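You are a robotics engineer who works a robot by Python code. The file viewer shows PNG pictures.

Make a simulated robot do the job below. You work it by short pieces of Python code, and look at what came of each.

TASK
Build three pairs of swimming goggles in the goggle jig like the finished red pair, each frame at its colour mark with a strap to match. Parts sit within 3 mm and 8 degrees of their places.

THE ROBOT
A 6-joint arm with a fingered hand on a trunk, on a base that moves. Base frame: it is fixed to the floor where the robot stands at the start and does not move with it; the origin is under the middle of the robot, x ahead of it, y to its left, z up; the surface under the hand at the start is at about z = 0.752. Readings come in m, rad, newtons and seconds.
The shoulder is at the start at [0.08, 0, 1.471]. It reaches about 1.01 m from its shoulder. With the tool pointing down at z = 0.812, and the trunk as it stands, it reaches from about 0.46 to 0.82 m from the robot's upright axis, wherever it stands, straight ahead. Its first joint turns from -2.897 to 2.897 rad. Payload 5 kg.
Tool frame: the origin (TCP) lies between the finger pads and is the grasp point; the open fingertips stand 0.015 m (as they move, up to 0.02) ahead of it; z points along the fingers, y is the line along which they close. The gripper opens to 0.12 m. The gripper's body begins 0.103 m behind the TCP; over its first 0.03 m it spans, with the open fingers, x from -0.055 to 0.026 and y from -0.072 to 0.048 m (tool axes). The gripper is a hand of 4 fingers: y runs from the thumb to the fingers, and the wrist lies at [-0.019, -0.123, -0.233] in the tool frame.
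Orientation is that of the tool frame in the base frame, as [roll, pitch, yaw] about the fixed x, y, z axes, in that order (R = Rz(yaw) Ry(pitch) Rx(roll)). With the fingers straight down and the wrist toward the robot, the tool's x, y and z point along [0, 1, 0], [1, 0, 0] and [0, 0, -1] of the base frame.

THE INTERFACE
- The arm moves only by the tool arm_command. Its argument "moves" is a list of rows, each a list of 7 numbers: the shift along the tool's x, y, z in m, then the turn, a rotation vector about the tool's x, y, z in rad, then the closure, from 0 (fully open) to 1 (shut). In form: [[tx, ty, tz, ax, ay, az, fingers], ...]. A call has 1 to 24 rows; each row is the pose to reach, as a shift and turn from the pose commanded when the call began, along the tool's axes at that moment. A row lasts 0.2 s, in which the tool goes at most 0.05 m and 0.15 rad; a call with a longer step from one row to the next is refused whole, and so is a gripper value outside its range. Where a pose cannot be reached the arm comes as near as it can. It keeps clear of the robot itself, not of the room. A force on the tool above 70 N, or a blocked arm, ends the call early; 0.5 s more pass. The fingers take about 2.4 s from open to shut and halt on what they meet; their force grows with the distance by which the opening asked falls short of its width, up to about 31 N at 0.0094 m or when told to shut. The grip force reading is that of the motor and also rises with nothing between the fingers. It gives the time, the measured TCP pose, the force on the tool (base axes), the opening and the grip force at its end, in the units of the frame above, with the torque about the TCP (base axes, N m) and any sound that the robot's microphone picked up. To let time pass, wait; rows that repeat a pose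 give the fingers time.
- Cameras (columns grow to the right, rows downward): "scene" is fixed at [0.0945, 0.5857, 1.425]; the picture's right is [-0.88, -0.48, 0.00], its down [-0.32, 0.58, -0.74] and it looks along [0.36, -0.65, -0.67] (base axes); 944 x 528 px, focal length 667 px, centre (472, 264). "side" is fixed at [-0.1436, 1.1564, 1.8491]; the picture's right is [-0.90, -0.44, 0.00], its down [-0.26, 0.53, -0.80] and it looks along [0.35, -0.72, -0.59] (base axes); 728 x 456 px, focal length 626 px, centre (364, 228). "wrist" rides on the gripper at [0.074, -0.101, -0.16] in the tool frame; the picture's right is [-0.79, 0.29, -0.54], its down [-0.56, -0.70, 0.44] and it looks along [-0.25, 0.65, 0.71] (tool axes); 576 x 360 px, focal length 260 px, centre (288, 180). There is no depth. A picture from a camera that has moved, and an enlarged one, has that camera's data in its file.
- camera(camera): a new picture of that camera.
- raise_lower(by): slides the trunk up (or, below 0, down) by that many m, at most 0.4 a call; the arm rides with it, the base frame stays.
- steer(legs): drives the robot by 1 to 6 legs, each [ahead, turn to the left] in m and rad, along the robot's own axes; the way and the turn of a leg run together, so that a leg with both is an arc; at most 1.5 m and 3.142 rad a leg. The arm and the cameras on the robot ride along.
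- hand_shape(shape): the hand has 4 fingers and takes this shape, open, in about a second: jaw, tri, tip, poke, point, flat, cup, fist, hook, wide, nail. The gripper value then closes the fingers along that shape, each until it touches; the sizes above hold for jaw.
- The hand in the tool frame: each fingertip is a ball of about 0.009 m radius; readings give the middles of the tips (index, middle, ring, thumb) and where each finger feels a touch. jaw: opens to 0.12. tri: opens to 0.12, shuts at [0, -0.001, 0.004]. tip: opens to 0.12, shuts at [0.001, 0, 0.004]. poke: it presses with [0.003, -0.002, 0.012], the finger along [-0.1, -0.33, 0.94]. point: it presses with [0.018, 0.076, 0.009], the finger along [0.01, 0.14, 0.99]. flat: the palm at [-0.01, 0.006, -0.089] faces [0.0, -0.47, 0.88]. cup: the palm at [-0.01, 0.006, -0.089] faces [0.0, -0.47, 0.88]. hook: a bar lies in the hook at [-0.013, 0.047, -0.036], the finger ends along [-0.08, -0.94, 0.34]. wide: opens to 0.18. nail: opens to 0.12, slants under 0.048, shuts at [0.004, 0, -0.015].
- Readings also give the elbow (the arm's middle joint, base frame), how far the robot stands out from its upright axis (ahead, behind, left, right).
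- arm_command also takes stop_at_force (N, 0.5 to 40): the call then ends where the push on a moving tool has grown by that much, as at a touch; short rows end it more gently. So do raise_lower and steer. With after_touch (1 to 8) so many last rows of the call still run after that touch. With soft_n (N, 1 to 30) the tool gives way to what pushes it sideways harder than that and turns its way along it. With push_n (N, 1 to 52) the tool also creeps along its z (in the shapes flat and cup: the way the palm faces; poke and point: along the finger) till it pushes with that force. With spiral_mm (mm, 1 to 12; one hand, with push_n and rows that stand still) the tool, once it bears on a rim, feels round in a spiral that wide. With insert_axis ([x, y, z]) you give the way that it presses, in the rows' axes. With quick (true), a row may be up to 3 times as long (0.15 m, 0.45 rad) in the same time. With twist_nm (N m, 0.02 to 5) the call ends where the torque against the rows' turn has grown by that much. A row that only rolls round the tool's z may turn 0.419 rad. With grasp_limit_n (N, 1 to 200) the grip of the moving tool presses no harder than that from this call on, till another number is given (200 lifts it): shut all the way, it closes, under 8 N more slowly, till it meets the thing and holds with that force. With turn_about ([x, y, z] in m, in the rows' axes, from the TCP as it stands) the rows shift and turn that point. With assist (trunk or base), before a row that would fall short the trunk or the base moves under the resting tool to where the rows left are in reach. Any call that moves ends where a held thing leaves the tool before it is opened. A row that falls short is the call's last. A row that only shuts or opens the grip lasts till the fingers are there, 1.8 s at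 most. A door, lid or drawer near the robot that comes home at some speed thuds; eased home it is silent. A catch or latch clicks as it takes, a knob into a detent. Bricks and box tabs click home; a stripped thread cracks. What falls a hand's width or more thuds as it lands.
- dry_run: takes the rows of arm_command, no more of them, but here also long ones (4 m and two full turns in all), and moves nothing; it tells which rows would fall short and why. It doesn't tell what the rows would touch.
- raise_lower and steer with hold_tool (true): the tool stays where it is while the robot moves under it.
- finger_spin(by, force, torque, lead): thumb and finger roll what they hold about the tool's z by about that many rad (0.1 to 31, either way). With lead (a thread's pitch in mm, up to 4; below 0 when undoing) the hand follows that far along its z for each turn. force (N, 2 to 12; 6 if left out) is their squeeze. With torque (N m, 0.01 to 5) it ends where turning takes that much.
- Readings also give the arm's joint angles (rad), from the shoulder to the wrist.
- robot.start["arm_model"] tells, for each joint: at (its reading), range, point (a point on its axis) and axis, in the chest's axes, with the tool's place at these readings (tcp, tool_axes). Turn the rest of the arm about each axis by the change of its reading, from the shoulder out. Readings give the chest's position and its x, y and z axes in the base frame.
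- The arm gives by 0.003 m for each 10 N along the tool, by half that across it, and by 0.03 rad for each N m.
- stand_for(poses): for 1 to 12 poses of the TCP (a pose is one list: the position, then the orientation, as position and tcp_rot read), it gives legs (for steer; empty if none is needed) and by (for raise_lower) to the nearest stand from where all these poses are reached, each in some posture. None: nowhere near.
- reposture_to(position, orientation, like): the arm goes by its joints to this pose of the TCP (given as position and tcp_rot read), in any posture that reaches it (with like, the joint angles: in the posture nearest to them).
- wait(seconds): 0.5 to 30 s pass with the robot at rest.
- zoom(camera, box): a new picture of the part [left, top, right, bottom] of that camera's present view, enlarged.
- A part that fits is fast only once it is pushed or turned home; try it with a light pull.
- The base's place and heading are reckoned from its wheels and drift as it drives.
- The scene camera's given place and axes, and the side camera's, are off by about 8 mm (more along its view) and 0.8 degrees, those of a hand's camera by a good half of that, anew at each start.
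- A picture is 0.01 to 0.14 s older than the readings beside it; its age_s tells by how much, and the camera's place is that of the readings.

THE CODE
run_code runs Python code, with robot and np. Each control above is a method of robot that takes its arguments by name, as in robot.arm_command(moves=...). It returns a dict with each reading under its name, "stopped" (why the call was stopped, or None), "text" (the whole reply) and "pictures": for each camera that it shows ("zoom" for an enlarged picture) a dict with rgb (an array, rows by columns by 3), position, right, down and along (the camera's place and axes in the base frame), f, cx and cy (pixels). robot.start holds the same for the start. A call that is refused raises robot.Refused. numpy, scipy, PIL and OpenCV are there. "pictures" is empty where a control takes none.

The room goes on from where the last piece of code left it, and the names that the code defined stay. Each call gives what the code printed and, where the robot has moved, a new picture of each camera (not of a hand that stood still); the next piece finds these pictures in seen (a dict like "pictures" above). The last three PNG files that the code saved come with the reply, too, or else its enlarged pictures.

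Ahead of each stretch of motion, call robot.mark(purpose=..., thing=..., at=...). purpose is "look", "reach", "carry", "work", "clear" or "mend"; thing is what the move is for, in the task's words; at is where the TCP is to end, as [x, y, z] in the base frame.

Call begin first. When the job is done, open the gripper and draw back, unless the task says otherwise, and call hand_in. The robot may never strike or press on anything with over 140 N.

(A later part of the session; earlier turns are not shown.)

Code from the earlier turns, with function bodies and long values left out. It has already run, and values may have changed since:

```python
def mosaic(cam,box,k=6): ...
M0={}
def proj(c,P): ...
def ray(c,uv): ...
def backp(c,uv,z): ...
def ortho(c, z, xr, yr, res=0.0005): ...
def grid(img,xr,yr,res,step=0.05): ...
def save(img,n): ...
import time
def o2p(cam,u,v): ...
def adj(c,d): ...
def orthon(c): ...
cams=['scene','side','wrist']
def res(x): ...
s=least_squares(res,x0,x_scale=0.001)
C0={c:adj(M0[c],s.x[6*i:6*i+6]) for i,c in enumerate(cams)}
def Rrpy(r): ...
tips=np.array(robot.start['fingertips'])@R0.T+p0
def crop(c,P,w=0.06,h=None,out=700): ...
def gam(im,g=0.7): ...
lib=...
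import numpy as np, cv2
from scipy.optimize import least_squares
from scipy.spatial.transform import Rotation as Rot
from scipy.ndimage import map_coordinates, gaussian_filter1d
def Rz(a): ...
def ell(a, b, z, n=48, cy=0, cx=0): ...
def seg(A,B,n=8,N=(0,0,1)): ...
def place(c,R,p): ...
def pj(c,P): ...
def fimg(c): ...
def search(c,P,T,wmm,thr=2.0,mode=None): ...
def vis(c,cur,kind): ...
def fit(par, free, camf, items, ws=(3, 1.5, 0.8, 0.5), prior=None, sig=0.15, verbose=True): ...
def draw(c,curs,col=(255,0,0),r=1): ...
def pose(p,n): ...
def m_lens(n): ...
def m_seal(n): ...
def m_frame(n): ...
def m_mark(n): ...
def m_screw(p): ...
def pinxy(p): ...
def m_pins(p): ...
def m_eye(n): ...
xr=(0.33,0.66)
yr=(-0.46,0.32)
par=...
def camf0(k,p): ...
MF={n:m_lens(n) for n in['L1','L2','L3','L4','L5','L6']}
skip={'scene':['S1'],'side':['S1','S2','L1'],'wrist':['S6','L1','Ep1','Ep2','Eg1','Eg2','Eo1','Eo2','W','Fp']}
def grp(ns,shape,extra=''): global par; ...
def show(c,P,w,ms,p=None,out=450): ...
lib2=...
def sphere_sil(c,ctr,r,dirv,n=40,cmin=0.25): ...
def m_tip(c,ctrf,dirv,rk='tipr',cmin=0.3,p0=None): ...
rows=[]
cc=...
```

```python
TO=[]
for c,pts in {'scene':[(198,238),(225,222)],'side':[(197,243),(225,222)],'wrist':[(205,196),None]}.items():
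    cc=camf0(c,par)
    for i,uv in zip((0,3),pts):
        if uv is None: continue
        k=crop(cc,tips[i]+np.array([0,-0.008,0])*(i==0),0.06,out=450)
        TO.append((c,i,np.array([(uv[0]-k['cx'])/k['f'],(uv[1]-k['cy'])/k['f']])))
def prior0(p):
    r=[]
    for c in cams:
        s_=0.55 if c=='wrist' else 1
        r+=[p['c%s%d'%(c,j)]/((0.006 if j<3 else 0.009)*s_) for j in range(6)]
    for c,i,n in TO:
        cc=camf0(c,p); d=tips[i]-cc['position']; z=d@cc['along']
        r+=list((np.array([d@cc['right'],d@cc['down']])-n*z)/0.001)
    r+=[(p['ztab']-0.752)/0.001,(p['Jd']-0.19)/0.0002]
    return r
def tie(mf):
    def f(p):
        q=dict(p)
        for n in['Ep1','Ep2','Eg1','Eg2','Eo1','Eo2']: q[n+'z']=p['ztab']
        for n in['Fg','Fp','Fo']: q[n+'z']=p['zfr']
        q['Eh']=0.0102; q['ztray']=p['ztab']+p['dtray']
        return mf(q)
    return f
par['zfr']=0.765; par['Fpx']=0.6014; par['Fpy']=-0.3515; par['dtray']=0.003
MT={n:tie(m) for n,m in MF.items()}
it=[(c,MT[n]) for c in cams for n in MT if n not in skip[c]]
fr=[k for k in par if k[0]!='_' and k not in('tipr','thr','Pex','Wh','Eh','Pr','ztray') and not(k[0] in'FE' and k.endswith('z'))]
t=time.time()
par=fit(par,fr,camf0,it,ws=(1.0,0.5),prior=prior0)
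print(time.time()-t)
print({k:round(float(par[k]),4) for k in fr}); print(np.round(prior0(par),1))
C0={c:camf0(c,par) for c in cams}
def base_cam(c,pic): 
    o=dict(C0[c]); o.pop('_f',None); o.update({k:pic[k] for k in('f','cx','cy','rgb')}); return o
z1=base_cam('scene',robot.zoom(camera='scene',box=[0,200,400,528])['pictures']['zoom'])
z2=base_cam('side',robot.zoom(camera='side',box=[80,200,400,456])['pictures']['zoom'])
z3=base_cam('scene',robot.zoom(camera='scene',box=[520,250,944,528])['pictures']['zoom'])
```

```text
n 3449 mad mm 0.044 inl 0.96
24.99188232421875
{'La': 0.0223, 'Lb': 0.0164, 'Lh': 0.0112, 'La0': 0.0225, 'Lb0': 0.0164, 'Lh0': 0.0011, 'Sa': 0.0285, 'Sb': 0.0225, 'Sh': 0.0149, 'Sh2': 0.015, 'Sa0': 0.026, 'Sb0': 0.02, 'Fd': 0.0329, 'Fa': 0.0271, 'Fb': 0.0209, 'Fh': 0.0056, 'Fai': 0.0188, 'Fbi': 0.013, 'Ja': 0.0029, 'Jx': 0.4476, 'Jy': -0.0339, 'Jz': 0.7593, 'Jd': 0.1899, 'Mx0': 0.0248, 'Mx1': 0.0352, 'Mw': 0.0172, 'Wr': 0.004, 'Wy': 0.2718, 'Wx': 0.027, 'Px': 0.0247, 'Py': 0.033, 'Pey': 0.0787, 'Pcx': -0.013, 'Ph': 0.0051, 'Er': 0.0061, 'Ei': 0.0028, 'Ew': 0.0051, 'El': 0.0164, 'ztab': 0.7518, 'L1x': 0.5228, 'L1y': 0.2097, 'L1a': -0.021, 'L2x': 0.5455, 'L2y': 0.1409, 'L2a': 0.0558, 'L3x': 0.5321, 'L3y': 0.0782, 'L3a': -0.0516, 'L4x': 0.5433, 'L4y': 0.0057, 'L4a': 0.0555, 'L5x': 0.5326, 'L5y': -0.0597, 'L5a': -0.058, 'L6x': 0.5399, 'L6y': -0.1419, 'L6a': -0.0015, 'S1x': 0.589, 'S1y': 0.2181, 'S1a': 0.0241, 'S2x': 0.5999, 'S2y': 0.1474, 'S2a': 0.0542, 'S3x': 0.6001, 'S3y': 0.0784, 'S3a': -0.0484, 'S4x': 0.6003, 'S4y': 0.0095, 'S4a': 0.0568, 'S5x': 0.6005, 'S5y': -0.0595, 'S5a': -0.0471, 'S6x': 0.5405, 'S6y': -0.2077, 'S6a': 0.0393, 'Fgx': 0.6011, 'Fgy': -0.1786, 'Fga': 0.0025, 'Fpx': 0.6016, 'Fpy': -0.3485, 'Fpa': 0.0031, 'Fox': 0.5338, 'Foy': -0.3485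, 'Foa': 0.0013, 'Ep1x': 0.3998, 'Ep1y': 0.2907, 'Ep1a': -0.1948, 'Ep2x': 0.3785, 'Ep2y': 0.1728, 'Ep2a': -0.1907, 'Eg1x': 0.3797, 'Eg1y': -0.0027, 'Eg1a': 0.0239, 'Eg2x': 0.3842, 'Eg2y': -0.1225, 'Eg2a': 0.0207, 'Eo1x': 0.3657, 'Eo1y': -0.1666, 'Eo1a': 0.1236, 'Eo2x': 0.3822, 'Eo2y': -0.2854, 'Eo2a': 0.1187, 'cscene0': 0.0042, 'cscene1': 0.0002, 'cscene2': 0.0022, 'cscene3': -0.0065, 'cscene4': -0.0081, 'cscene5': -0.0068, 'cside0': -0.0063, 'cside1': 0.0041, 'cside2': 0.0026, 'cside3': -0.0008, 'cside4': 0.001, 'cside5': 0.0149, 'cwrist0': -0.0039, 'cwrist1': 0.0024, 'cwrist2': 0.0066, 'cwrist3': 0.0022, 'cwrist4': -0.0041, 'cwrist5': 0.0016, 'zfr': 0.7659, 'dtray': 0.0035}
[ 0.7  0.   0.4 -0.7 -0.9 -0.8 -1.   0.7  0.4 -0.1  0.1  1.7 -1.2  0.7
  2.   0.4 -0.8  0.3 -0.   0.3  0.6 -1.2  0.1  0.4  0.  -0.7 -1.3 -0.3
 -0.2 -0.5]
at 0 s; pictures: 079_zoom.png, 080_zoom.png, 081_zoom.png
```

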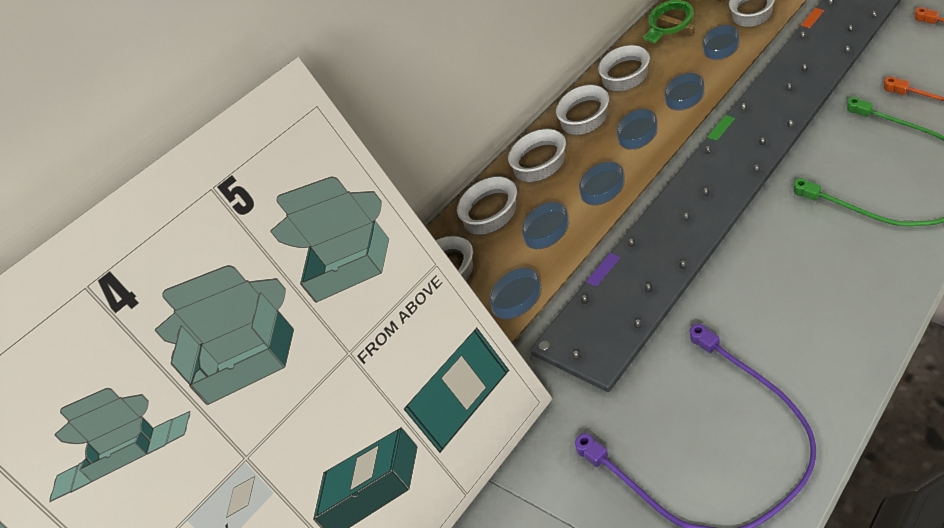

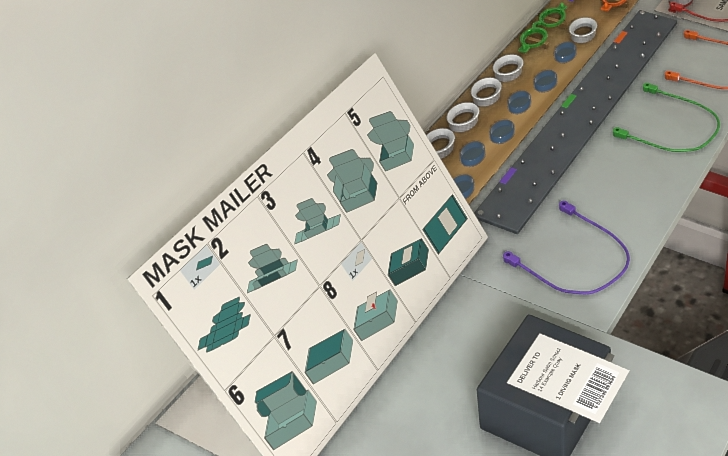

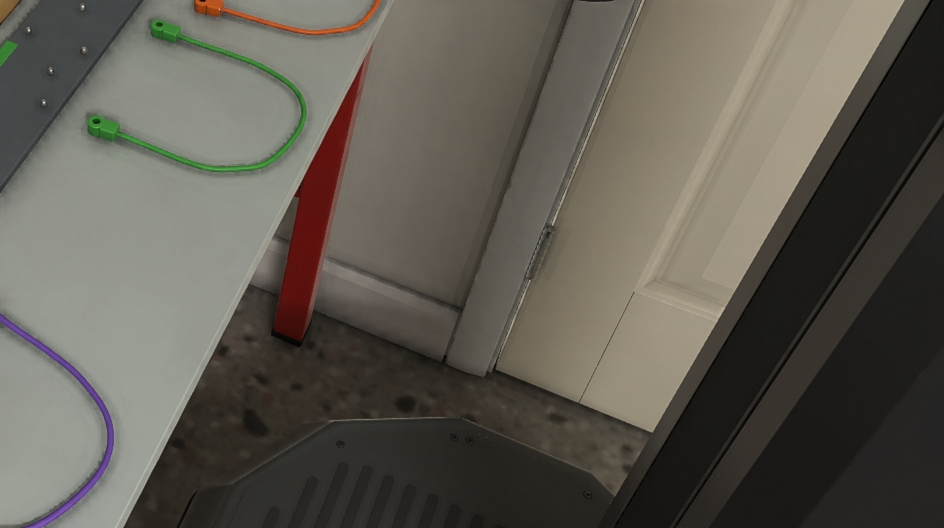

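```python
def tri(obs):
    A=np.zeros((3,3));b=np.zeros(3)
    for c,uv in obs:
        d=ray(c,np.array(uv,float)); d/=np.linalg.norm(d); Pm=np.eye(3)-np.outer(d,d); A+=Pm; b+=Pm@c['position']
    X=np.linalg.solve(A,b)
    return np.round(X,4),[np.round(proj(c,X)-uv,1) for c,uv in obs]
print('board top right',tri([(z1,(298,58)),(z2,(375,54))]))
print('board bottom right',tri([(z1,(552,400)),(z2,(488,238))]))
print('skirting floor',backp(z3,np.array([[250,285],[440,362],[500,371],[650,431],[290,345]],float),0.0))
print('table edge',backp(z3,np.array([[392,0],[122,526]],float),0.752))
print('left table, far',backp(z2,np.array([[153,424],[460,277],[610,333],[727,385]],float),0.752))
zc=base_cam('scene',robot.zoom(camera='scene',box=[440,0,600,150])['pictures']['zoom'])
zs=base_cam('side',robot.zoom(camera='side',box=[250,0,500,200])['pictures']['zoom'])
# studs
def m_stud(n):
    def f(p):
        R,o=pose(p,n); o[2]=p['zfr']; L=[]
        for s in(-1,1):
            L.append((place(ell(p['Ur'],p['Ur'],p['Uh'],16,cy=s*p['Uy']),R,o),'all',None))
            Q=[(-p['Tw'],s*0.06,p['Th']),(-p['Tw'],s*p['Tl'],p['Th']),(p['Tw'],s*p['Tl'],p['Th']),(p['Tw'],s*0.06,p['Th'])]
            L+=[(place(seg(Q[i],Q[i+1],8),R,o),'all',None) for i in range(3)]
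            Q=[(q[0],q[1],0) for q in Q]
            L+=[(place(seg(Q[i],Q[i+1],8),R,o),'all',None) for i in range(3)]
            L.append((place(seg((0,s*p['Uy'],0),(0,s*p['Uy'],0.014),11),R,o),'all',None))
        return L
    return f
par.update(Ur=0.0022,Uh=0.003,Uy=0.068,Tw=0.007,Tl=0.075,Th=0.003)
rows=[]
for c in('scene','wrist'):
    rows.append(np.hstack([show(C0[c],[par[n+'x'],par[n+'y']+s_*0.066,0.77],0.035,[m_stud(n)],out=560) for n,s_ in(('Fg',1),('Fo',1),('Fo',-1))]))
save(np.vstack(rows),'fit')
```

```text
board top right (array([0.5923, 0.2714, 1.0146]), [array([0.1, 0.7]), array([-0.1, -0.4])])
board bottom right (array([0.4421, 0.2718, 0.7558]), [array([0.1, 0.1]), array([-0., -0.])])
skirting floor [[ 0.37145076 -0.49451714  0.        ]
 [ 0.10655225 -0.49619994  0.        ]
 [ 0.034197   -0.51964743  0.        ]
 [-0.15137051 -0.52104529  0.        ]
 [ 0.2885586  -0.42807574  0.        ]]
table edge [[ 0.23168766 -0.25144777  0.752     ]
 [ 0.22938254  0.26299933  0.752     ]]
left table, far [[0.63622734 0.69192836 0.752     ]
 [0.44097475 0.34512346 0.752     ]
 [0.22704094 0.33954802 0.752     ]
 [0.07034917 0.34670673 0.752     ]]
at 0 s; pictures: fit.png
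```

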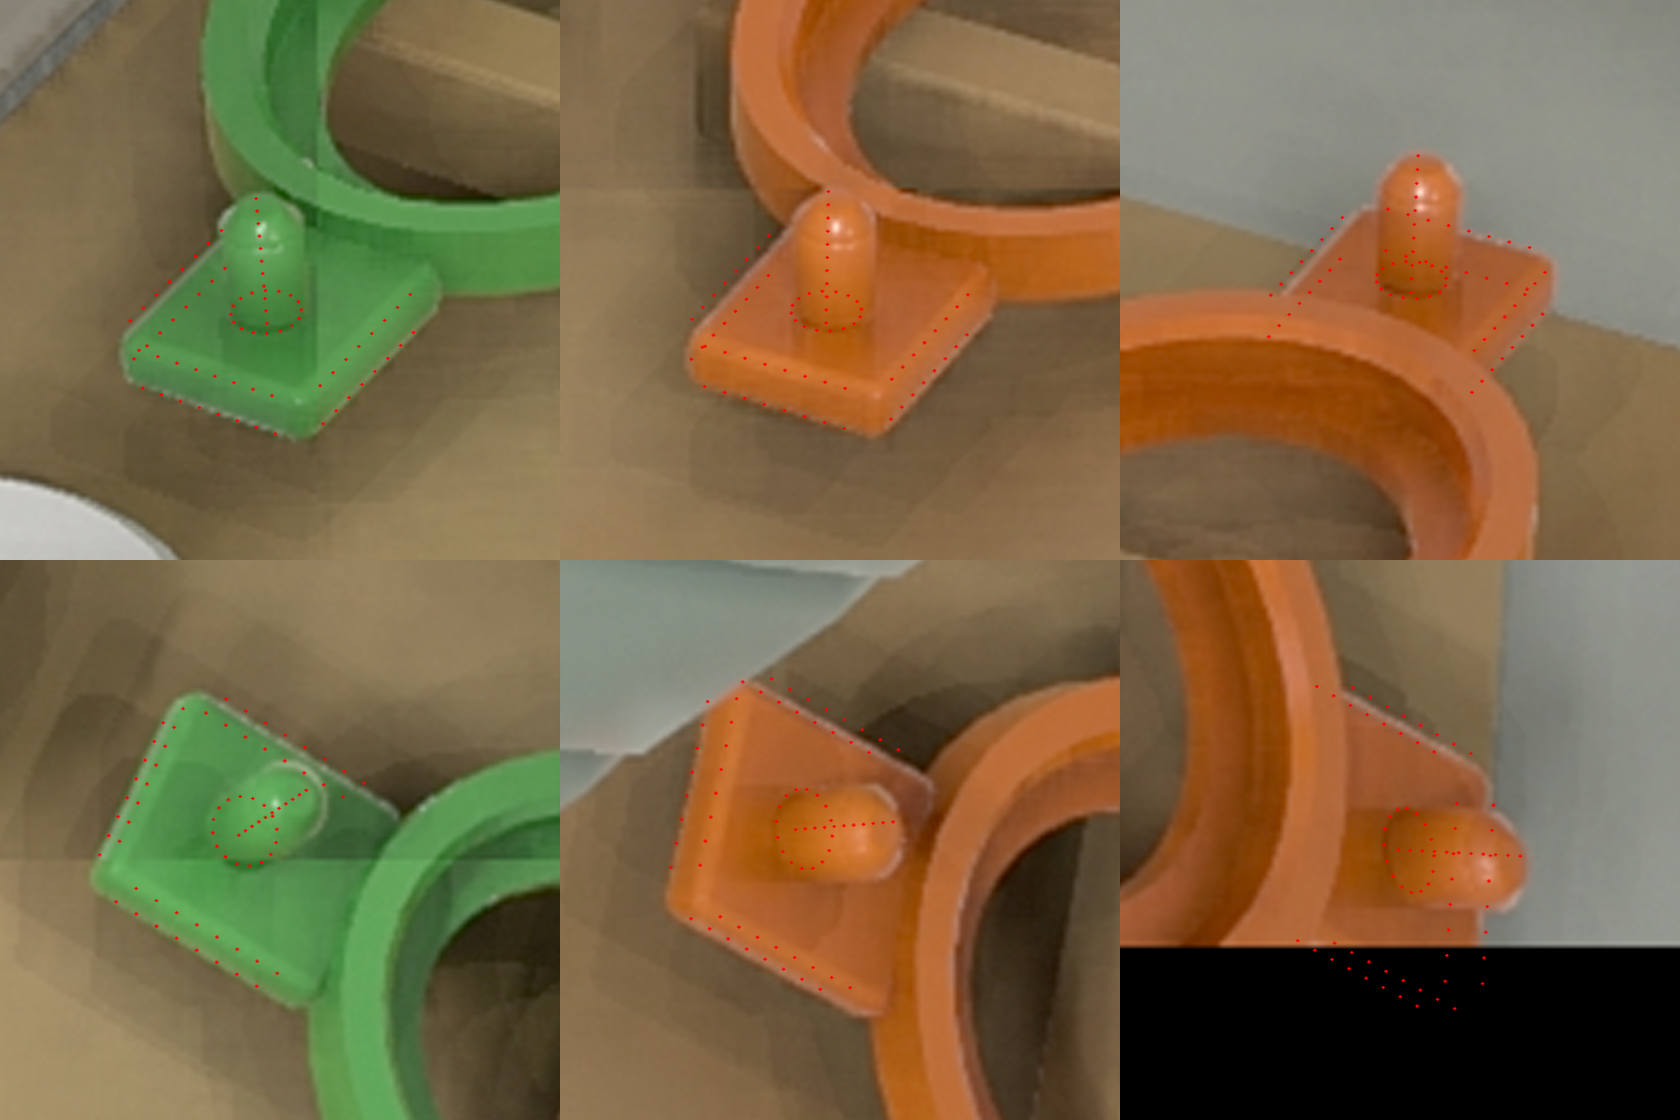

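```python
def cl(im):
    g=cv2.cvtColor(im,cv2.COLOR_RGB2LAB); g[...,0]=cv2.createCLAHE(4,(3,3)).apply(g[...,0]); return cv2.cvtColor(g,cv2.COLOR_LAB2RGB)
def line3(c,im,A,B,col):
    P=np.linspace(A,B,30)
    for u in proj(c,P): cv2.circle(im,(int(u[0]),int(u[1])),1,col,-1)
zs=base_cam('side',robot.zoom(camera='side',box=[330,0,430,200])['pictures']['zoom'])
zw=base_cam('wrist',robot.zoom(camera='wrist',box=[360,270,470,350])['pictures']['zoom'])
zw2=base_cam('wrist',robot.zoom(camera='wrist',box=[0,50,110,130])['pictures']['zoom'])
zs2=base_cam('side',robot.zoom(camera='side',box=[90,400,190,456])['pictures']['zoom'])
ims=[]
for c in(zc,zs,zw,zw2,zs2):
    im=cl(c['rgb'])
    for X,Y,col in((0.64,-0.49,(255,0,0)),(0.655,-0.51,(0,0,255))):
        line3(c,im,[X,Y,0.752],[X,Y,1.3],col)
    ims.append(im)
save(np.hstack([ims[0][:456],ims[1]]),'w1'); save(np.hstack([cv2.resize(ims[2],None,fx=1.5,fy=1.5),cv2.resize(ims[3],None,fx=1.5,fy=1.5)]),'w2'); save(ims[4],'w3')
```

```text
at 0 s; pictures: w1.png, w2.png, w3.png
```

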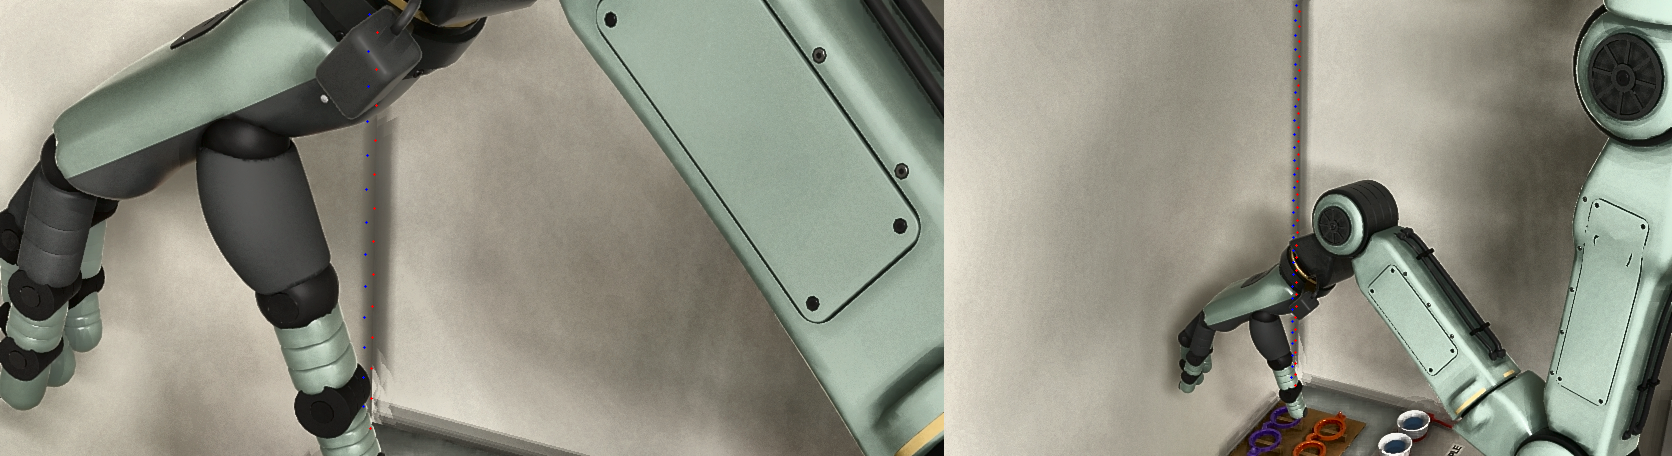

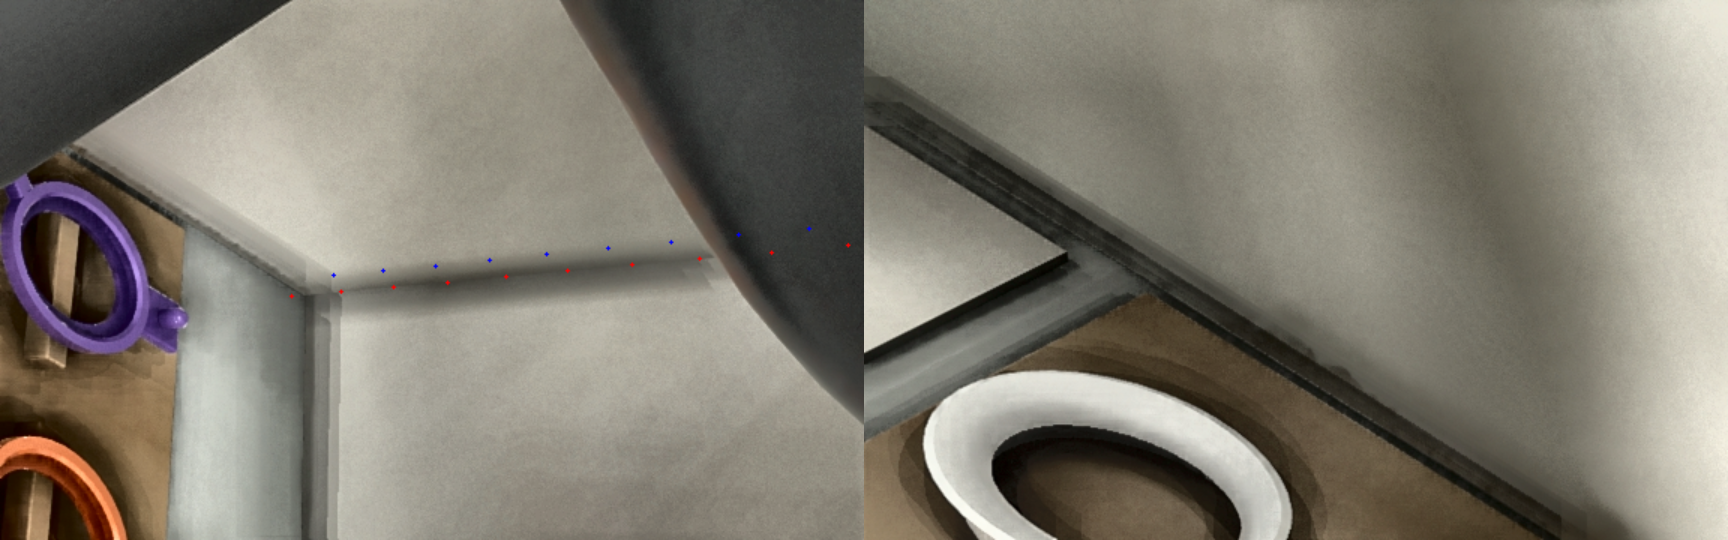

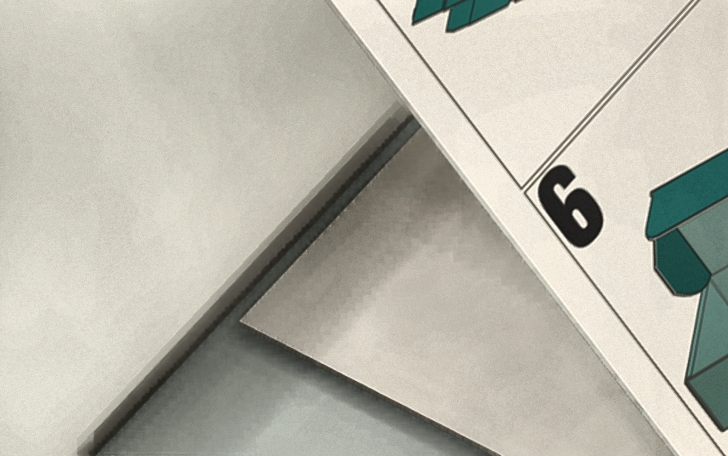

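```python
AM=robot.start['arm_model']
lib3=r'''
JI=[0,1,3,4,5,6]
Aax=np.array(AM['axis']);Apt=np.array(AM['point']);Aat=np.array(AM['at']);Arg=np.array(AM['range'])
def rodr(a,t):
    a=a/np.linalg.norm(a); K=np.array([[0,-a[2],a[1]],[a[2],0,-a[0]],[-a[1],a[0],0]]); return np.eye(3)+np.sin(t)*K+(1-np.cos(t))*K@K
def fk(q,chest):
    R=np.eye(3);t=np.zeros(3);pts=[];axs=[]
    for k,j in enumerate(JI):
        pts.append(R@Apt[j]+t+chest); axs.append(R@Aax[j])
        Rj=rodr(Aax[j],q[k]-Aat[j]); t=R@(Apt[j]-Rj@Apt[j])+t; R=R@Rj
    return R@np.array(AM['tcp'])+t+chest,R@np.array(AM['tool_axes']).T,np.array(pts),np.array(axs)
def ik(p,R,chest,q0=None,clip=True):
    q=np.array(Aat[JI] if q0 is None else q0,float)
    for it in range(80):
        pp,RR,pts,axs=fk(q,chest)
        e=np.concatenate([p-pp,0.3*Rot.from_matrix(R@RR.T).as_rotvec()])
        if np.linalg.norm(e)<1e-5: break
        J=np.vstack([np.cross(axs,pp-pts).T,0.3*axs.T])
        dq=np.linalg.solve(J.T@J+1e-5*np.eye(6),J.T@e); dq*=min(1,0.3/np.abs(dq).max())
        q=q+dq
        if clip: q=np.clip(q,Arg[JI,0],Arg[JI,1])
    return q,np.linalg.norm(e),np.minimum(q-Arg[JI,0],Arg[JI,1]-q).min()
RD=np.array([[0,1,0],[1,0,0],[0,0,-1.]]).T
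def Rt(psi=0,lean=0,pitch=0):
    # psi: turn about the vertical (deg); lean: about tool y (+: wrist goes to tool -x); pitch: about tool x (+: wrist goes to tool -y)
    return Rz(np.radians(psi))@RD@Rot.from_euler('y',lean,degrees=True).as_matrix()@Rot.from_euler('x',-pitch,degrees=True).as_matrix()
'''
open('/workdir/kl.py','w').write(lib3); exec(lib3)
print(Rt(0,20,0)@[0,0,-1],Rt(0,0,20)@[0,0,-1])
tests={'Fp':([0.6016,-0.3815,0.773],(-50,15)),'Fo':([0.534,-0.3815,0.773],(-50,15)),'Fg':([0.601,-0.21,0.773],(-50,15)),
'Jp-50':([0.448,0.123,0.77],(-50,15)),'Jo-50':([0.448,-0.257,0.77],(-50,15)),'Jg-50':([0.448,-0.067,0.77],(-50,15)),
'Jp0':([0.448,0.123,0.77],(0,0)),'Jg0':([0.448,0,0.77],(0,0)),'Jo0':([0.448,-0.257,0.77],(0,0)),
'S1':([0.589,0.218,0.77],(55,-25)),'Jp55':([0.448,0.19,0.78],(55,-25)),'Jo55':([0.448,-0.257,0.78],(55,-25)),
'Eg':([0.375,-0.003,0.765],(0,0)),'Egup':([0.375,-0.003,0.82],(0,0)),'Eo':([0.36,-0.167,0.765],(-20,0)),'Ep':([0.394,0.29,0.765],(20,0)),'Eg90':([0.37,-0.003,0.765],(90,0)),'Eg-90':([0.37,-0.003,0.765],(-90,0))}
for bx,bz in((0,0),(0,0.08),(-0.06,0.0),(-0.06,0.08),(-0.12,0),(-0.12,0.08)):
    ch=np.array([bx,0,1.4717+bz]); print('stand',bx,bz)
    o=[]
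    for n,(p,a) in tests.items():
        q,e,m=ik(np.array(p),Rt(*a),ch,clip=False); o.append('%s:%.2f(%d)%s'%(n,m,np.argmin(np.minimum(q-Arg[JI,0],Arg[JI,1]-q)),'' if e<1e-3 else '!'))
    print(' '.join(o))
print(robot.stand_for(poses=[list(p)+list(Rot.from_matrix(Rt(*a)).as_euler('xyz')) for n,(p,a) in tests.items() if n in('Fp','Jp-50','Jo-50','Jg0','S1','Jo55','Eg','Egup','Eo','Ep')])['text'])
print(robot.stand_for(poses=[list(p)+list(Rot.from_matrix(Rt(*a)).as_euler('xyz')) for n,(p,a) in tests.items() if n in('Fp','Jp-50','Jo-50','Jg0','S1','Jo55')])['text'])
```

```text
[ 0.         -0.34202014  0.93969262] [-0.34202014  0.          0.93969262]
stand 0 0
Fp:0.92(2) Fo:1.14(2) Fg:1.22(2) Jp-50:0.77(4) Jo-50:0.95(2) Jg-50:0.79(2) Jp0:0.81(2) Jg0:0.77(2) Jo0:0.90(4) S1:1.21(2) Jp55:0.83(2) Jo55:0.63(4) Eg:0.67(1) Egup:0.50(2) Eo:0.74(2) Ep:0.91(2) Eg90:0.27(4) Eg-90:0.26(4)
stand 0 0.08
Fp:-0.00(2)! Fo:0.70(2) Fg:0.94(2) Jp-50:0.96(4) Jo-50:1.07(1) Jg-50:0.88(1) Jp0:0.95(1) Jg0:0.90(1) Jo0:1.12(4) S1:0.96(2) Jp55:0.96(1) Jo55:0.66(5) Eg:0.74(1) Egup:0.69(1) Eo:0.83(1) Ep:1.05(1) Eg90:0.48(4) Eg-90:0.46(4)
stand -0.06 0.0
Fp:0.60(2) Fo:0.95(2) Fg:1.10(2) Jp-50:0.83(4) Jo-50:1.06(2) Jg-50:0.90(2) Jp0:0.93(2) Jg0:0.89(2) Jo0:0.97(4) S1:1.13(2) Jp55:0.94(2) Jo55:0.72(4) Eg:0.77(2) Egup:0.59(2) Eo:0.82(2) Ep:1.01(2) Eg90:0.31(4) Eg-90:0.29(4)
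stand -0.06 0.08
Fp:0.41(2)! Fo:0.08(2)! Fg:0.63(2) Jp-50:1.03(4) Jo-50:1.13(2) Jg-50:1.02(1) Jp0:1.08(1) Jg0:1.04(1) Jo0:1.01(2) S1:0.67(2) Jp55:1.08(1) Jo55:0.71(5) Eg:0.88(1) Egup:0.83(1) Eo:0.94(1) Ep:1.16(1) Eg90:0.53(4) Eg-90:0.50(4)
stand -0.12 0
Fp:0.39(2)! Fo:0.65(2) Fg:0.81(2) Jp-50:0.89(4) Jo-50:1.21(2) Jg-50:1.04(2) Jp0:1.08(2) Jg0:1.04(2) Jo0:1.05(4) S1:0.85(2) Jp55:1.08(2) Jo55:0.81(4) Eg:0.88(2) Egup:0.70(2) Eo:0.92(2) Ep:1.15(4) Eg90:0.37(4) Eg-90:0.34(4)
stand -0.12 0.08
Fp:0.39(2)! Fo:0.42(2)! Fg:0.38(2)! Jp-50:1.04(2) Jo-50:0.96(2) Jg-50:1.16(2) Jp0:1.13(2) Jg0:1.18(2) Jo0:0.80(2) S1:0.16(2)! Jp55:1.12(2) Jo55:0.70(5) Eg:1.02(1) Egup:0.97(1) Eo:1.06(1) Ep:1.04(2) Eg90:0.61(4) Eg-90:0.56(4)
legs: [[0.0, 0.785], [-0.1061, 0.0], [0.0, -0.785]]
by: -0.2
legs: []
by: -0.2
at 0 s; pictures: scene, wrist, side
```

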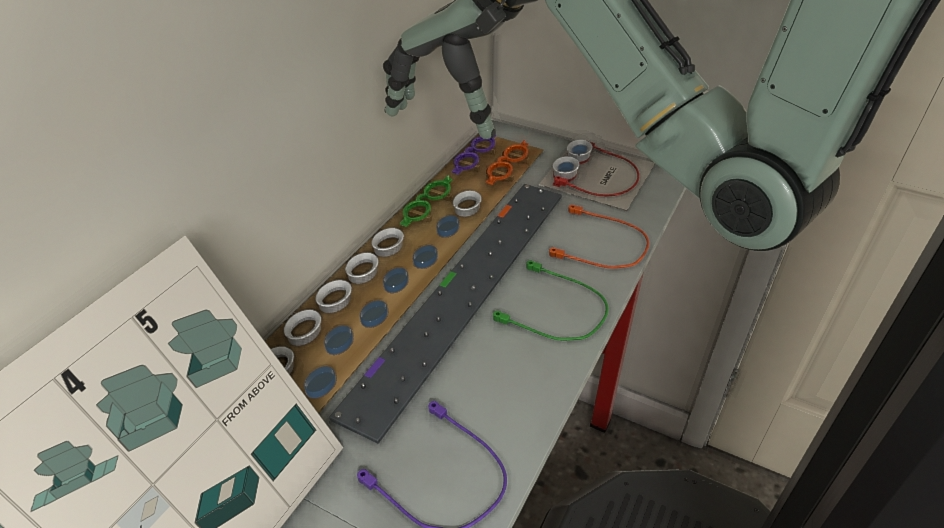

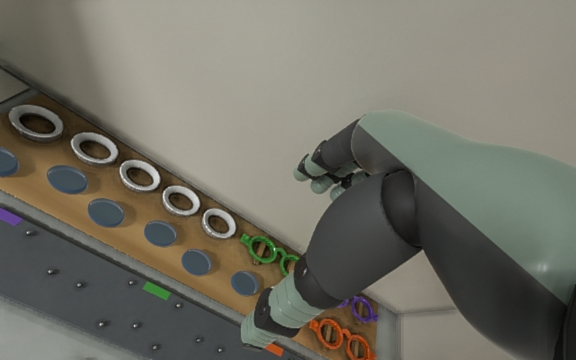

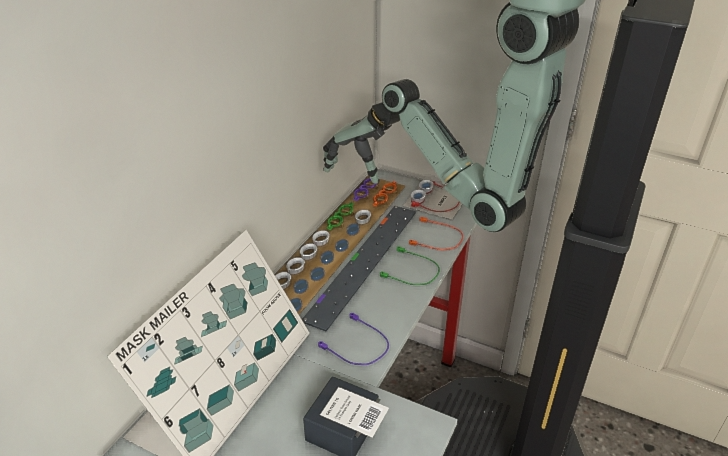

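```python
ST=dict(robot.start)
def cur(): return np.array(ST['position'],float),Rrpy(ST['tcp_rot'])
def row(p,R,g,ref=None):
    p0,R0=ref or cur()
    return [float(v) for v in list(R0.T@(np.array(p)-p0))+list(Rot.from_matrix(R0.T@R).as_rotvec())+[g]]
for n,(p,a) in tests.items():
    r=robot.dry_run(moves=[row(p,Rt(*a),0)])
    print(n,r['text'].replace('\n',' | ')[:420])
```

```text
Fp every row is in reach | fingertips at the last pose, as now bent (base frame): [[0.654, -0.428, 0.77], [0.638, -0.443, 0.763], [0.621, -0.457, 0.763], [0.559, -0.329, 0.77]]
Fo every row is in reach | fingertips at the last pose, as now bent (base frame): [[0.586, -0.429, 0.77], [0.571, -0.443, 0.763], [0.554, -0.457, 0.762], [0.492, -0.329, 0.77]]
Fg every row is in reach | fingertips at the last pose, as now bent (base frame): [[0.653, -0.257, 0.77], [0.637, -0.271, 0.763], [0.62, -0.286, 0.763], [0.558, -0.157, 0.77]]
Jp-50 would fall short: row 1 (row 1: the arm would meet the robot's body; short by 0.147 m and 0.419 rad; another posture of the arm reaches the last pose; with assist the robot looks for a place from which the rows are in reach) | fingertips at the last pose, as now bent (base frame): [[0.499, 0.076, 0.767], [0.484, 0.061, 0.76], [0.466, 0.047, 0.759], [0.404, 0.175, 0.767]]
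Jo-50 every row is in reach | fingertips at the last pose, as now bent (base frame): [[0.5, -0.304, 0.767], [0.485, -0.319, 0.76], [0.467, -0.333, 0.759], [0.405, -0.205, 0.767]]
Jg-50 would fall short: row 1 (row 1: the arm would meet the robot's body; short by 0.105 m and 0.401 rad; the last pose is in reach with the trunk moved by -0.25 m; with assist the robot looks for a place from which the rows are in reach) | fingertips at the last pose, as now bent (base frame): [[0.499, -0.114, 0.767], [0.484, -0.129, 0.76], [0.467, -0.143, 0.759], [0.405, -0.015, 0.767]]
Jp0 would fall short: row 1 (row 1: the arm would meet the robot's body; short by 0.079 m and 0.0 rad; another posture of the arm reaches the last pose; with assist the robot looks for a place from which the rows are in reach) | fingertips at the last pose, as now bent (base frame): [[0.516, 0.13, 0.765], [0.517, 0.108, 0.764], [0.518, 0.086, 0.769], [0.379, 0.122, 0.767]]
Jg0 would fall short: row 1 (row 1: the arm would meet the robot's body; short by 0.056 m and 0.0 rad; the last pose is in reach with the trunk moved by 0.05 m; with assist the robot looks for a place from which the rows are in reach) | fingertips at the last pose, as now bent (base frame): [[0.517, 0.007, 0.765], [0.518, -0.015, 0.764], [0.518, -0.037, 0.769], [0.38, -0.001, 0.767]]
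Jo0 every row is in reach | fingertips at the last pose, as now bent (base frame): [[0.517, -0.25, 0.765], [0.518, -0.272, 0.764], [0.518, -0.294, 0.769], [0.38, -0.258, 0.767]]
S1 every row is in reach | fingertips at the last pose, as now bent (base frame): [[0.623, 0.276, 0.762], [0.641, 0.266, 0.77], [0.655, 0.255, 0.784], [0.55, 0.16, 0.767]]
Jp55 would fall short: row 1 (row 1: the arm would meet the robot's body; short by 0.155 m and 0.471 rad; another posture of the arm reaches the last pose; with assist the robot looks for a place from which the rows are in reach) | fingertips at the last pose, as now bent (base frame): [[0.483, 0.248, 0.772], [0.5, 0.237, 0.78], [0.514, 0.227, 0.794], [0.41, 0.132, 0.777]]
Jo55 every row is in reach | fingertips at the last pose, as now bent (base frame): [[0.484, -0.199, 0.772], [0.501, -0.21, 0.78], [0.516, -0.22, 0.794], [0.411, -0.315, 0.777]]
Eg would fall short: row 1 (row 1: the arm would meet the robot's body; short by 0.161 m and 0.0 rad; no clear posture reaches the last pose from here; it does with the base -0.1 m ahead and 0.0 to the left; it does with the tool turned by [0.0, 0.524, 0.0] rad about the base axes; with assist the robot looks for a place from which the rows are in reach) | fingertips at the last pose, as now bent (base frame): [[0.444, 
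Egup would fall short: row 1 (row 1: the arm would meet the robot's body; short by 0.129 m and 0.0 rad; no clear posture reaches the last pose from here; it does with the base -0.1 m ahead and 0.0 to the left; it does with the tool turned by [0.0, 0.524, 0.0] rad about the base axes; with assist the robot looks for a place from which the rows are in reach) | fingertips at the last pose, as now bent (base frame): [[0.444, 
Eo would fall short: row 1 (row 1: the arm would meet the robot's body; short by 0.146 m and 0.175 rad; the last pose is in reach with the trunk moved by -0.25 m; with assist the robot looks for a place from which the rows are in reach) | fingertips at the last pose, as now bent (base frame): [[0.428, -0.184, 0.76], [0.421, -0.205, 0.759], [0.414, -0.225, 0.764], [0.296, -0.145, 0.762]]
Ep would fall short: row 1 (row 1: the arm would meet the robot's body; short by 0.237 m and 0.175 rad; another posture of the arm reaches the last pose; with assist the robot looks for a place from which the rows are in reach) | fingertips at the last pose, as now bent (base frame): [[0.455, 0.32, 0.76], [0.464, 0.3, 0.759], [0.471, 0.279, 0.764], [0.329, 0.265, 0.761]]
Eg90 every row is in reach | fingertips at the last pose, as now bent (base frame): [[0.363, 0.064, 0.76], [0.385, 0.065, 0.759], [0.407, 0.065, 0.764], [0.371, -0.073, 0.762]]
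Eg-90 would fall short: row 1 (row 1: the arm would meet the robot's body; short by 0.138 m and 0.768 rad; another posture of the arm reaches the last pose; with assist the robot looks for a place from which the rows are in reach) | fingertips at the last pose, as now bent (base frame): [[0.379, -0.072, 0.76], [0.357, -0.073, 0.759], [0.335, -0.073, 0.764], [0.371, 0.065, 0.762]]
at 0 s; pictures: scene, wrist, side
```

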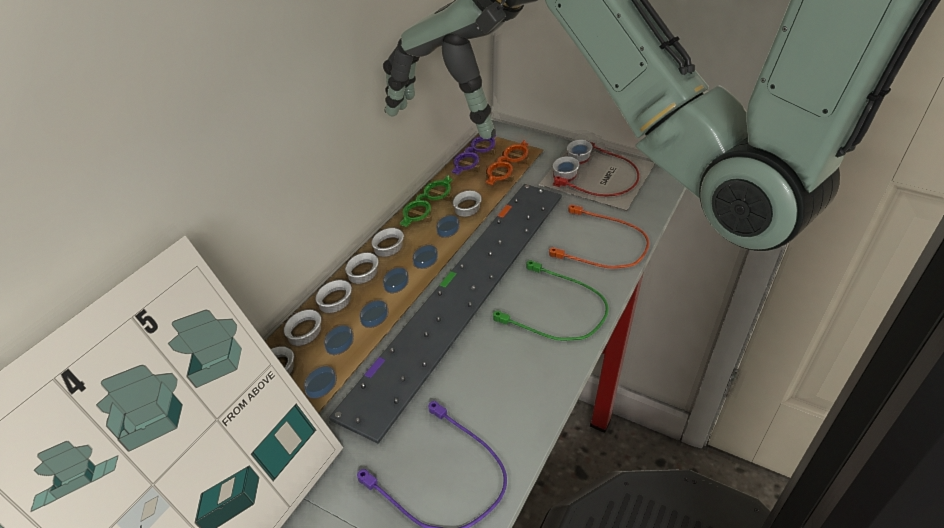

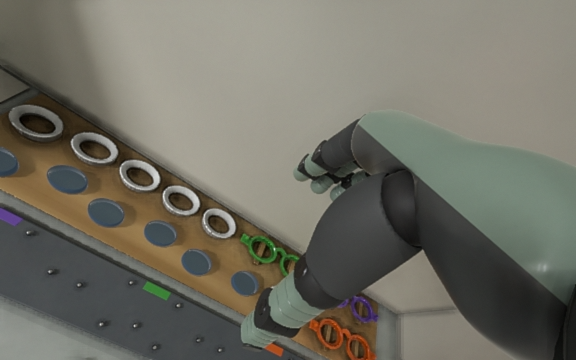

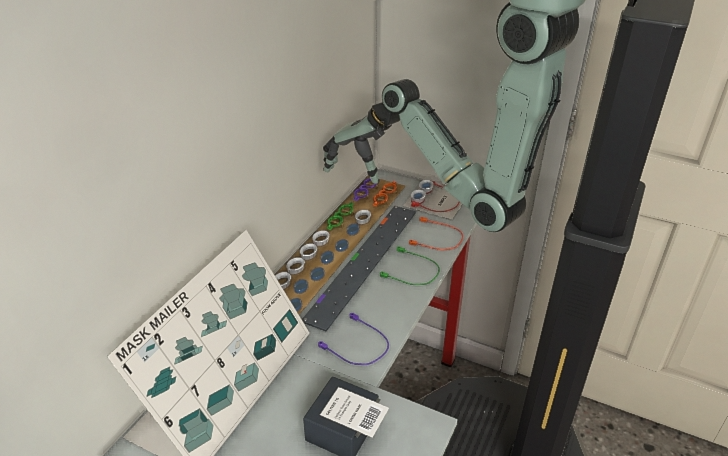

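```python
tests2={'Fp':([0.6016,-0.3815,0.773],(-50,0)),'Fp+':([0.6016,-0.315,0.773],(50,-25)),
'Jp-50':([0.448,0.123,0.79],(-50,0)),'Jg-50':([0.448,-0.067,0.79],(-50,0)),
'Jp0':([0.448,0.123,0.80],(0,0)),'S1':([0.589,0.218,0.77],(55,-25)),'Jp55':([0.448,0.19,0.80],(55,-25)),'Jg55':([0.448,0.0,0.80],(55,-25)),'Jo55':([0.448,-0.257,0.78],(55,-25)),
'Eg':([0.375,-0.003,0.765],(0,0)),'Egup':([0.375,-0.003,0.80],(-20,0)),'Eg+':([0.375,-0.003,0.80],(20,0)),'Eo':([0.36,-0.167,0.78],(-20,0)),'Ep':([0.394,0.29,0.78],(10,0)),'Ep2':([0.372,0.173,0.78],(10,0)),'Ep2-':([0.372,0.173,0.78],(-30,0))}
for bx,bz in((-0.1,0),(-0.1,-0.1),(-0.13,0),(-0.16,0),(-0.16,-0.04),(-0.19,-0.04),(-0.19,-0.08),(-0.22,-0.1)):
    o=[]
    for n,(p,a) in tests2.items():
        pp=np.array(p)-[bx,0,bz]
        t=robot.dry_run(moves=[row(pp,Rt(*a),0)])['text']
        q,e,m=ik(pp,Rt(*a),np.array([0,0,1.4717]))
        if not t.startswith('every'): o.append(n+':'+('body' if 'body' in t else 'far')+t[t.find('short by')+8:][:6])
        elif n in('Fp','S1'): o.append('(%s elbow %.2f)'%(n,q[2]))
    print(bx,bz,o)
print(backp(C0['side'],np.array([[C0['side']['cx']+(u-364)*6,C0['side']['cy']+(v-228)*6] for u,v in((727,455),(690,455),(580,405))]),0))
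r=robot.zoom(camera='side',box=[440,276,728,456])
```

```text
-0.1 0 ['Fp:far 0.018', 'Fp+:far 0.017', '(S1 elbow 0.99)']
-0.1 -0.1 ['(Fp elbow 0.89)', '(S1 elbow 1.37)']
-0.13 0 ['Fp:far 0.039', 'Fp+:far 0.036', '(S1 elbow 0.83)']
-0.16 0 ['Fp:far 0.061', 'Fp+:far 0.056', '(S1 elbow 0.60)']
-0.16 -0.04 ['Fp:far 0.038', 'Fp+:far 0.033', '(S1 elbow 0.86)']
-0.19 -0.04 ['Fp:far 0.061', 'Fp+:far 0.054', '(S1 elbow 0.64)']
-0.19 -0.08 ['Fp:far 0.04 ', 'Fp+:far 0.034', '(S1 elbow 0.87)']
-0.22 -0.1 ['Fp:far 0.055', 'Fp+:far 0.046', '(S1 elbow 0.75)']
[[-6.80335058e-01 -4.90158978e-01  2.22044605e-16]
 [-5.69807192e-01 -4.34406967e-01  2.22044605e-16]
 [-2.00264398e-01 -4.76076423e-01  0.00000000e+00]]
at 0 s; pictures: scene, wrist, side, 238_zoom.png
```

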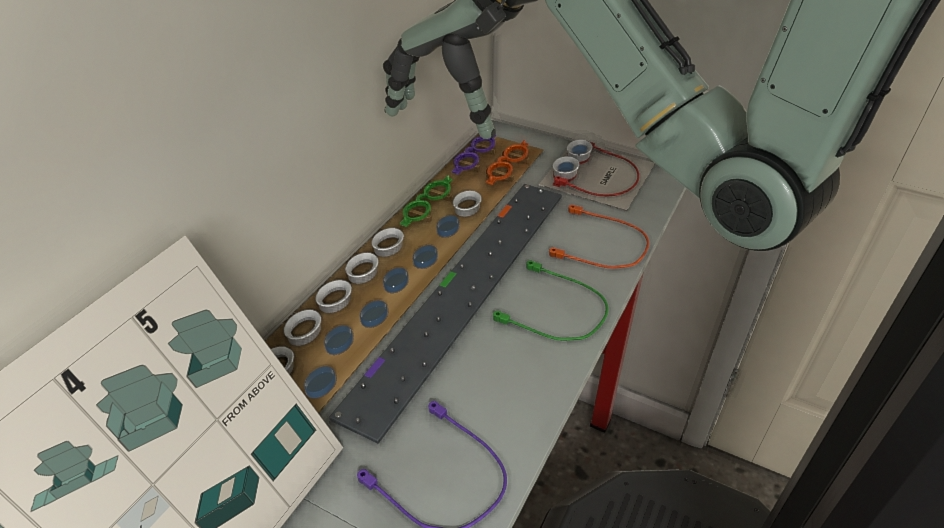

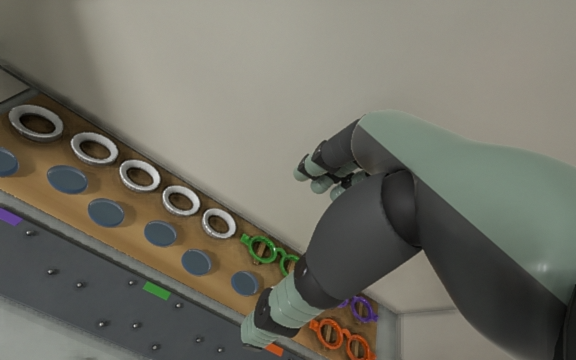

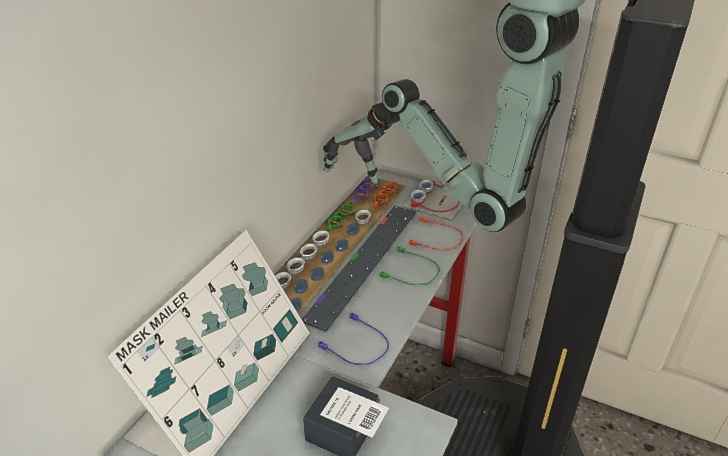

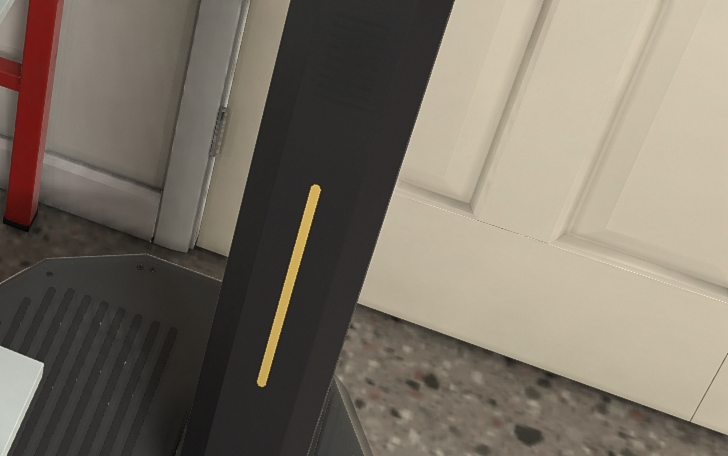

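```python
LOG=[]
def upd(r,quiet=False):
    global ST
    ST={k:v for k,v in r.items() if k!='pictures'}; LOG.append(ST)
    if not quiet:
        print('t %.1f p %s rot %s F %s T %s w %.4f ff %s stop %s'%(r['t'],r['position'],r['tcp_rot'],r['contact_force'],r['torque'],r['gripper_width'],r['finger_force'],r['stopped']))
        known=('t:','position','tcp_rot','contact_force','torque:','gripper_width','finger_force','shape','joint angles','elbow','trunk travel','robot x','stands out','chest')
        for l in r['text'].split('\n'):
            if not l.startswith(known): print('   ',l)
    return r
robot.mark(purpose='reach',thing='orange frame',at=[0.394,-0.079,0.897])
r=upd(robot.steer(legs=[[-0.115,0.0]]))
r=upd(robot.raise_lower(by=-0.10))
r=upd(robot.hand_shape(shape='tip'))
print(r['text'])
r=robot.zoom(camera='scene',box=[430,50,680,230])
r=robot.zoom(camera='side',box=[330,120,490,250])
```

```text
t 1.7 p [0.3911, -0.0772, 0.9974] rot [3.14, 0.0, 1.57] F [-0.5, -0.4, 0.8] T [-0.03, -0.02, -0.01] w 0.1197 ff 0.2 stop None
    fingertips: [[0.0087, 0.0682, 0.0039], [-0.0147, 0.0686, 0.0051], [-0.0359, 0.0691, -0.0001], [-0.0002, -0.0691, 0.0018]]
t 3.5 p [0.3917, -0.0781, 0.8964] rot [-3.141, 0.0, 1.57] F [0.6, -0.5, -0.6] T [0.0, -0.02, -0.02] w 0.1197 ff 0.0 stop None
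    fingertips: [[0.0087, 0.0682, 0.0039], [-0.0147, 0.0686, 0.0051], [-0.0359, 0.0691, -0.0001], [-0.0002, -0.0691, 0.0018]]
t 4.3 p [0.3916, -0.078, 0.896] rot [-3.141, 0.0, 1.57] F [0.1, -0.2, 0.7] T [-0.03, 0.02, -0.02] w 0.1129 ff 0.0 stop None
    fingertips: [[-0.0001, 0.0682, 0.0027], [-0.0109, -0.0037, -0.0533], [-0.033, -0.0091, -0.0584], [0.0004, -0.0701, 0.0022]]
t: 4.3
position: [0.3916, -0.078, 0.896]
tcp_rot: [-3.141, 0.0, 1.57]
contact_force: [0.1, -0.2, 0.7]
torque: [-0.03, 0.02, -0.02]
gripper_width: 0.1129
finger_force: 0.0
shape: tip
fingertips: [[-0.0001, 0.0682, 0.0027], [-0.0109, -0.0037, -0.0533], [-0.033, -0.0091, -0.0584], [0.0004, -0.0701, 0.0022]]
joint angles: [0.312, -0.038, 0.0, 2.229, 0.185, -1.569, -0.253]
elbow: [-0.0156, -0.0081, 0.9631]
trunk travel left (down, up): [-0.65, 0.19]
robot x, y, heading: [-0.1162, 0.0023, -0.002]
stands out: [0.589, 0.296, 0.338, 0.338]
chest position: [-0.1167, -0.0007, 1.3709]
chest axes: [[1.0, 0.0017, 0.0], [-0.0017, 1.0, 0.0], [0.0, 0.0, 1.0]]
at 4 s; pictures: scene, wrist, side, 243_zoom.png, 244_zoom.png
```

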